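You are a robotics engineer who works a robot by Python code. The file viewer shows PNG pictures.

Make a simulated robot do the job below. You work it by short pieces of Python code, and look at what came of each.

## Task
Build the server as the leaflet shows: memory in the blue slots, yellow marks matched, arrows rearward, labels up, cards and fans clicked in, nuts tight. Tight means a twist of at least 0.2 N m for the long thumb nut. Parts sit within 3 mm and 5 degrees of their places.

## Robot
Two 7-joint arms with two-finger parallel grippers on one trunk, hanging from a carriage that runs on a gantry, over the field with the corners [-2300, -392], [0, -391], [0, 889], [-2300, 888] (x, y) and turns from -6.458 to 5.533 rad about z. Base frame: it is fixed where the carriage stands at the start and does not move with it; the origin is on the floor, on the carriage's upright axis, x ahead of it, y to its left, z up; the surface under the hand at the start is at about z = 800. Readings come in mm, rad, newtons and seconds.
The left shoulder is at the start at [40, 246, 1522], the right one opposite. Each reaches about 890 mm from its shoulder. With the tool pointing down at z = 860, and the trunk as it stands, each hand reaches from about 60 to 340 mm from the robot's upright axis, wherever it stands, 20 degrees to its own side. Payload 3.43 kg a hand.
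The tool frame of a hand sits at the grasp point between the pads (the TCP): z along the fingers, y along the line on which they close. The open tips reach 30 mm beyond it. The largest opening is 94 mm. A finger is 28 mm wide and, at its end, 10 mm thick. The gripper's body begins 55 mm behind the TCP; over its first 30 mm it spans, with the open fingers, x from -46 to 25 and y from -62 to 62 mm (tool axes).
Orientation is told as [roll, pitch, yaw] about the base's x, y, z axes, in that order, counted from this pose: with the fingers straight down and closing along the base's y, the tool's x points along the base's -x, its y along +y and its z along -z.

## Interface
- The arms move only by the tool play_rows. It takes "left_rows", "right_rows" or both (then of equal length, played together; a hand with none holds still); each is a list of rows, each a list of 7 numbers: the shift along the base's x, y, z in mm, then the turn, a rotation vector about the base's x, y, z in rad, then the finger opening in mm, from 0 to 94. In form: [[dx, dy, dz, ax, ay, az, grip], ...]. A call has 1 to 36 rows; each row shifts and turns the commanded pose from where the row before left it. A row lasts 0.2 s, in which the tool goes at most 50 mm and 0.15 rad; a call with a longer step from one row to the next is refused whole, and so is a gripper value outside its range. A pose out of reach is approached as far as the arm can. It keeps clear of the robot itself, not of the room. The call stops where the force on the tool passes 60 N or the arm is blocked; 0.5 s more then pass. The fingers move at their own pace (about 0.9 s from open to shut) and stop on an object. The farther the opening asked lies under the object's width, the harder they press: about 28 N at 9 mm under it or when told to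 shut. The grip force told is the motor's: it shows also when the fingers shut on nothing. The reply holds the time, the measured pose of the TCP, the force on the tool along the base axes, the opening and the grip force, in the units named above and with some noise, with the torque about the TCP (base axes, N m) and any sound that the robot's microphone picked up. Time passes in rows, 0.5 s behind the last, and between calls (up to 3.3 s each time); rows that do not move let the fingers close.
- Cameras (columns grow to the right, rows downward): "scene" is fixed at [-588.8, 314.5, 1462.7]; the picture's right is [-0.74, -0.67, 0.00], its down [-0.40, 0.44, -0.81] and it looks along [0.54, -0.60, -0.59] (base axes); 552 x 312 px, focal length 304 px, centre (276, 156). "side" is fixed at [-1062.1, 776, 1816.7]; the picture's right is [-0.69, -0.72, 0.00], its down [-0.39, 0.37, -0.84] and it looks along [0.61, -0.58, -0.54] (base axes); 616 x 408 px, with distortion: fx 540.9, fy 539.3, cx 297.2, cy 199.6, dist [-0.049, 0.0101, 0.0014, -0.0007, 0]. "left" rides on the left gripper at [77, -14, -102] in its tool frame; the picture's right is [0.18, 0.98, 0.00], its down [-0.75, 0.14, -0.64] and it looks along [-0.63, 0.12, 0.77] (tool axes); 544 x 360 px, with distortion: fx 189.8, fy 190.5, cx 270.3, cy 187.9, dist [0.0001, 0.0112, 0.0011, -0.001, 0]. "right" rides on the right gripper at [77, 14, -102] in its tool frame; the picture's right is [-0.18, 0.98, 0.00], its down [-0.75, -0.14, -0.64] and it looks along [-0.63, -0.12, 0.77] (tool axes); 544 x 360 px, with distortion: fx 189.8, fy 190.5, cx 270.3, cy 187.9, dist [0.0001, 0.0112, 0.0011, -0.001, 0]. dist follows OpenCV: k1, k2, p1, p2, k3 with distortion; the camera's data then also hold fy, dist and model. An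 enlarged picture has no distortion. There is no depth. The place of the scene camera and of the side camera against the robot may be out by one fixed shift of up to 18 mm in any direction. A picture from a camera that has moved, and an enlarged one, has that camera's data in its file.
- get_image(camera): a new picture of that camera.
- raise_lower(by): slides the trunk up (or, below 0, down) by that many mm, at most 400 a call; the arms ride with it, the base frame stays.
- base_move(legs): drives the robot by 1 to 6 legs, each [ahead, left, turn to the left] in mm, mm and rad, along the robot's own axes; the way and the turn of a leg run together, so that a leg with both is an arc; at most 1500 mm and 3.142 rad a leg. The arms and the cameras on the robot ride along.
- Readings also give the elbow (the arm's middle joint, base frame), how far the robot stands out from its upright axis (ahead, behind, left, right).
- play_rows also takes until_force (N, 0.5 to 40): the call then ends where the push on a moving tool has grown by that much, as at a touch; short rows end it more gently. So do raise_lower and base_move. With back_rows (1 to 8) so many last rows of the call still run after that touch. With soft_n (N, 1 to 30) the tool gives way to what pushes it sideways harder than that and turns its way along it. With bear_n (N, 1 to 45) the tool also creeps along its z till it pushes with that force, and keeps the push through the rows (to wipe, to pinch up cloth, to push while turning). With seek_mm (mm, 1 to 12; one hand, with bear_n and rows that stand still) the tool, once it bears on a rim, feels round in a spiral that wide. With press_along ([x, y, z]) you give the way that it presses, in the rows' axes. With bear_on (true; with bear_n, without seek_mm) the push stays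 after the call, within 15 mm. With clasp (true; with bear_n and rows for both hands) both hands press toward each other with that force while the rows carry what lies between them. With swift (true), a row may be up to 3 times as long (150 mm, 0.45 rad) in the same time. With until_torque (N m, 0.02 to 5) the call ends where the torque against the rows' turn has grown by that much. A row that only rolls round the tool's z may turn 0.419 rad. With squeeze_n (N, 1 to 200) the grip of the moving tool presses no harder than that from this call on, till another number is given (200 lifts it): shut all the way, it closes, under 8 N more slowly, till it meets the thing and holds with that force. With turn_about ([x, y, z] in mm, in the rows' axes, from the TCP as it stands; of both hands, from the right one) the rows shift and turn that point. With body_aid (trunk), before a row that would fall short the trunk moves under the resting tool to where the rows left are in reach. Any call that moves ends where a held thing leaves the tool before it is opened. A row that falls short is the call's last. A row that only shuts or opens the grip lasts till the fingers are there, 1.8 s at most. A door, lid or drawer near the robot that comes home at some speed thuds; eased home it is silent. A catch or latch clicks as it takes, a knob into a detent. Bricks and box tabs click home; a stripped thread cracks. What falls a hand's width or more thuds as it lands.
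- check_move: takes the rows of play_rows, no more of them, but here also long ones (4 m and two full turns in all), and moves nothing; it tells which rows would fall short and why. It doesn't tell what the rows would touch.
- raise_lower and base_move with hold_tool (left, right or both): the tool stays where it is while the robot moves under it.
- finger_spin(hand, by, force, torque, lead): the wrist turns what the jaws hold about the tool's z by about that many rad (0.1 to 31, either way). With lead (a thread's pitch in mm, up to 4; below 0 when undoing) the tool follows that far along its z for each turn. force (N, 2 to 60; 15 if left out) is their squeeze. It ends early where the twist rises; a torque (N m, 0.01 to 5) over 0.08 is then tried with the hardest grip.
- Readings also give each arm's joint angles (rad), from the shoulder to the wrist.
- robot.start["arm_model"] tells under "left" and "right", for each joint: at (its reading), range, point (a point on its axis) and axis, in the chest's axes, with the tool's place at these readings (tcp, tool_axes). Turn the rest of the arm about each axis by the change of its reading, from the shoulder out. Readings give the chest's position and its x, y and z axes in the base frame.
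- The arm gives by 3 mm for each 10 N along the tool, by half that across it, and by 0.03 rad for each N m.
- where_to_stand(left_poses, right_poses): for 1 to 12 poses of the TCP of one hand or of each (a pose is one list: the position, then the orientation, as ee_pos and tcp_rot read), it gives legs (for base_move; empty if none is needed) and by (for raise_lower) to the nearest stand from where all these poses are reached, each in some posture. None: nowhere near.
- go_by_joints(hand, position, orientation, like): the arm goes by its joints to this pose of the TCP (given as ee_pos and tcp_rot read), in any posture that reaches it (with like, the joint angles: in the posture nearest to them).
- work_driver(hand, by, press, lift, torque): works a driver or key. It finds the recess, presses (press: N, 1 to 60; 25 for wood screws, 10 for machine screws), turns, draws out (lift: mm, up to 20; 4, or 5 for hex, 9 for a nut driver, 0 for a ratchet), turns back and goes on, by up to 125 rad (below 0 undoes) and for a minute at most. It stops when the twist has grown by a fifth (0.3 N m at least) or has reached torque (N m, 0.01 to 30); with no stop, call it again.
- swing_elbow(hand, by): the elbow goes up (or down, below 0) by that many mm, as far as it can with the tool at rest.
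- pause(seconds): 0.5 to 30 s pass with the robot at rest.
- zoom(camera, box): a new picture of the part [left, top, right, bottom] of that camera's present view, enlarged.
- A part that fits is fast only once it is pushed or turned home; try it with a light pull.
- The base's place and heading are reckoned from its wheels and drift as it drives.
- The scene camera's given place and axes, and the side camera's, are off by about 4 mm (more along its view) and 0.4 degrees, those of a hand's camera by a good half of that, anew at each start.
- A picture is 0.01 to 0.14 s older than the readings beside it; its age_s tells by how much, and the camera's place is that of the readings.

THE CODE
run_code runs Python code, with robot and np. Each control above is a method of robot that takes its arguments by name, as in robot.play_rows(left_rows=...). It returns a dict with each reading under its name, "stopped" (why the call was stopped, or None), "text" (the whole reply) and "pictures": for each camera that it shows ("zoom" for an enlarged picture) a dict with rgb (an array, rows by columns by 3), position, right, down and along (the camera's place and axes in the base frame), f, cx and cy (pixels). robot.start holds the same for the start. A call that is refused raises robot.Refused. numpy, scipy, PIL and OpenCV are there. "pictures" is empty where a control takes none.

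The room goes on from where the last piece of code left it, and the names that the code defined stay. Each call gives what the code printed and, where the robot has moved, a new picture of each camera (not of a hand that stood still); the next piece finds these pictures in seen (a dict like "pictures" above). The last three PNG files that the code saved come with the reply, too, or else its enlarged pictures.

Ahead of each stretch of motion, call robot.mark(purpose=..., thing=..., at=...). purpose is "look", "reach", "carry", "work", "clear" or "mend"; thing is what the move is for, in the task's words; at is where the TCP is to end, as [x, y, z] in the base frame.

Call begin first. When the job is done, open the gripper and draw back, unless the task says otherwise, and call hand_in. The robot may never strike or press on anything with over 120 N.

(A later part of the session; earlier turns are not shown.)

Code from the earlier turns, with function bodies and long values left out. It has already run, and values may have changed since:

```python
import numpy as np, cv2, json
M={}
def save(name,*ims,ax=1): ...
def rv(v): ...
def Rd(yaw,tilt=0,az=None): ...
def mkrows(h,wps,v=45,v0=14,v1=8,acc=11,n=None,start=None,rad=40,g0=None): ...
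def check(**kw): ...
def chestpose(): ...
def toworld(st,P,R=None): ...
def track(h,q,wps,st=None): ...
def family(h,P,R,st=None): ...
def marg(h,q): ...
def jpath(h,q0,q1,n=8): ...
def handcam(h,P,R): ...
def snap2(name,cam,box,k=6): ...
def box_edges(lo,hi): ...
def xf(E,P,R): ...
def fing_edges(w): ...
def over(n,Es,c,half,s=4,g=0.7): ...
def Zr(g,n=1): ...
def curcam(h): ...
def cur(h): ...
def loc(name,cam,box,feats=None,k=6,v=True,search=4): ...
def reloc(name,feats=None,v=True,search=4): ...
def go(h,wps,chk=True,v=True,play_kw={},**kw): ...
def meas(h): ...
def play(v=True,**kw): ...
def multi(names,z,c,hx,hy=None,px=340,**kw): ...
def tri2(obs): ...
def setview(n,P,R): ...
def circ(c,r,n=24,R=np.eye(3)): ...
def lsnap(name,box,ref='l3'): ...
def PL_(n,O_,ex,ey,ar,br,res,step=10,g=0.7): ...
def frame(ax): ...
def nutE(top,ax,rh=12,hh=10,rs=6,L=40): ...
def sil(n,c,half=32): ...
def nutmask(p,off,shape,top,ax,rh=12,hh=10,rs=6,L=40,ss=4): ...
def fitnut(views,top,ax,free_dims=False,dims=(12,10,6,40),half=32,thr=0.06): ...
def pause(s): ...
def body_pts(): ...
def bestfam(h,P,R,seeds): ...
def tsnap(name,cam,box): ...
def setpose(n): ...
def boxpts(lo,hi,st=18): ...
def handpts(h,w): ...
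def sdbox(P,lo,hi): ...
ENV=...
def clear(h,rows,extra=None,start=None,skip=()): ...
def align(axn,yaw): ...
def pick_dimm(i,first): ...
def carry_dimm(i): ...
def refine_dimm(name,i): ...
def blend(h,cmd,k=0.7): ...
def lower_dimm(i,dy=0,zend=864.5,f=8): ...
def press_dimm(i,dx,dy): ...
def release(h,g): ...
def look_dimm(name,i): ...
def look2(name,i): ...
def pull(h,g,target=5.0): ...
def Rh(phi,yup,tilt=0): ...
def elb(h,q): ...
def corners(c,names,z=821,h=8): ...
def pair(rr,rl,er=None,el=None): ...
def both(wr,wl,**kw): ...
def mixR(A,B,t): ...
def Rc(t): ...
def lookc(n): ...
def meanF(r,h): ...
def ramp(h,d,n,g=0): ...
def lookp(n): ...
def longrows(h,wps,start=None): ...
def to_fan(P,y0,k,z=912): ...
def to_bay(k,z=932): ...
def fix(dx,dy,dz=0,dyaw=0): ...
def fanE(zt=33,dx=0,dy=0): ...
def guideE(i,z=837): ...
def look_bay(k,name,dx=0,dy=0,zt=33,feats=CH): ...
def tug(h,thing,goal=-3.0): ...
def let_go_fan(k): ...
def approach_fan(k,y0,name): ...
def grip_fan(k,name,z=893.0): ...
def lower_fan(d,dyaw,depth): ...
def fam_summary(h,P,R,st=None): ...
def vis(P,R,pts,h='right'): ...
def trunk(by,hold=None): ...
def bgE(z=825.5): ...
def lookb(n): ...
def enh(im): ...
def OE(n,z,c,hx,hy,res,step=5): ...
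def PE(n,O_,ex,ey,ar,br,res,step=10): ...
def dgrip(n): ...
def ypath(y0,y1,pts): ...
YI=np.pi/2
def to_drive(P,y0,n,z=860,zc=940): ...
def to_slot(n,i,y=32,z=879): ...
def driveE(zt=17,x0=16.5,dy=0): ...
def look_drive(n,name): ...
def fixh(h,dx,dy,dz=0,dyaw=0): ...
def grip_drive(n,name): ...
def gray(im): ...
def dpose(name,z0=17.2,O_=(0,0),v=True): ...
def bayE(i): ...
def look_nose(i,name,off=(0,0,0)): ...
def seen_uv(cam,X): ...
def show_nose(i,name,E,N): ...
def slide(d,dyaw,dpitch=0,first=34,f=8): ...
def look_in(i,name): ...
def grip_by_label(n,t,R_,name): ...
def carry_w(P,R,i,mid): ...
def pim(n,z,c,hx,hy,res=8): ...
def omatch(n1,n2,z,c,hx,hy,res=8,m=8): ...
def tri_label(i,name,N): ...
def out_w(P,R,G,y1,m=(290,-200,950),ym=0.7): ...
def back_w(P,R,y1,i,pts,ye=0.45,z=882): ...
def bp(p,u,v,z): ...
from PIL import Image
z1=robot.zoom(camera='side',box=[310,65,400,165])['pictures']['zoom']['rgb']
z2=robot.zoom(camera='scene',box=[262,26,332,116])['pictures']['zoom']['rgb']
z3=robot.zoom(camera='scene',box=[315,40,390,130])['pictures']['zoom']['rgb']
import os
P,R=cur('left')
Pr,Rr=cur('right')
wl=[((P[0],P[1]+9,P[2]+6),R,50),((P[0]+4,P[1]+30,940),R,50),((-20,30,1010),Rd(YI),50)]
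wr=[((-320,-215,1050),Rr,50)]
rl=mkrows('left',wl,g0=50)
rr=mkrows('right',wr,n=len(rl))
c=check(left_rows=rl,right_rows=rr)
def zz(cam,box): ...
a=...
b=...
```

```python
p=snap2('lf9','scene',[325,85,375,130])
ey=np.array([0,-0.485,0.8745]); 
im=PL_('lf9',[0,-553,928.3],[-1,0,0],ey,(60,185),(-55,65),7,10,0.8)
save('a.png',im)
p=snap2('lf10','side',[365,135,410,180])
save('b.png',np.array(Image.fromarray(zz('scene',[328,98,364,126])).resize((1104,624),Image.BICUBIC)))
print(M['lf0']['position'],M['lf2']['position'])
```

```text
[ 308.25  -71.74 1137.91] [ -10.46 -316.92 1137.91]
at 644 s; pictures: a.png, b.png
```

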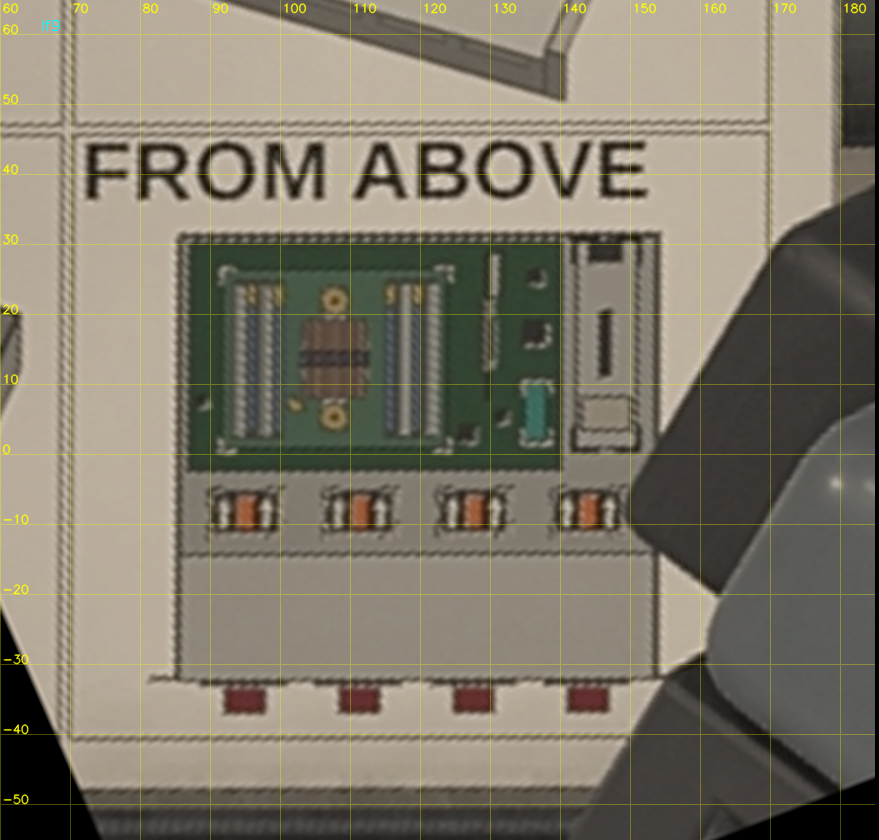

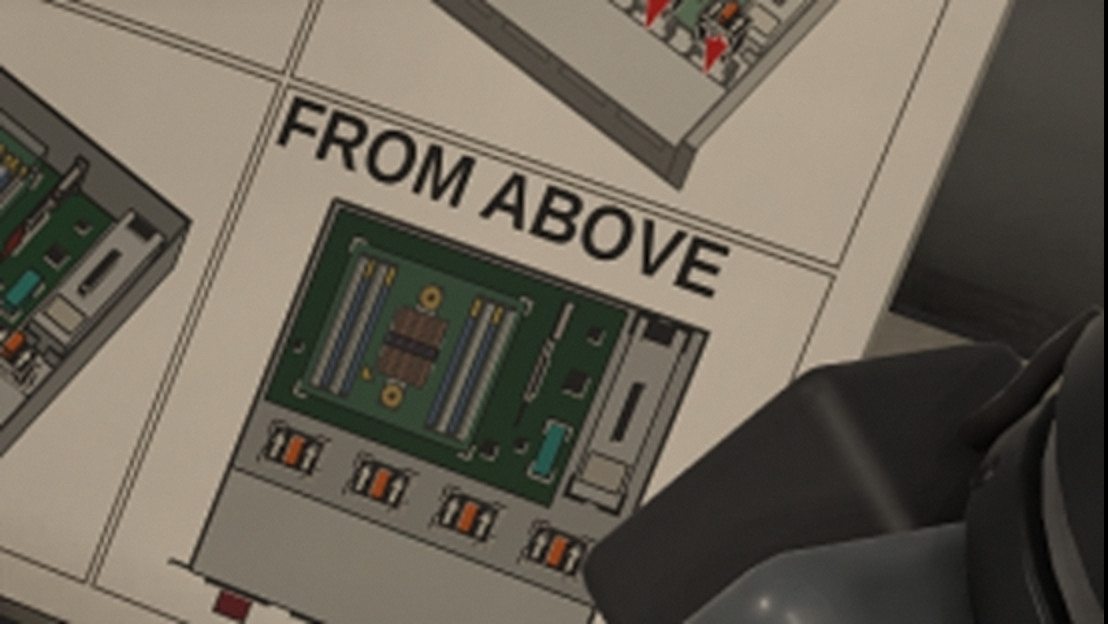

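Request:
hand_in()

```text
Handed in.
```

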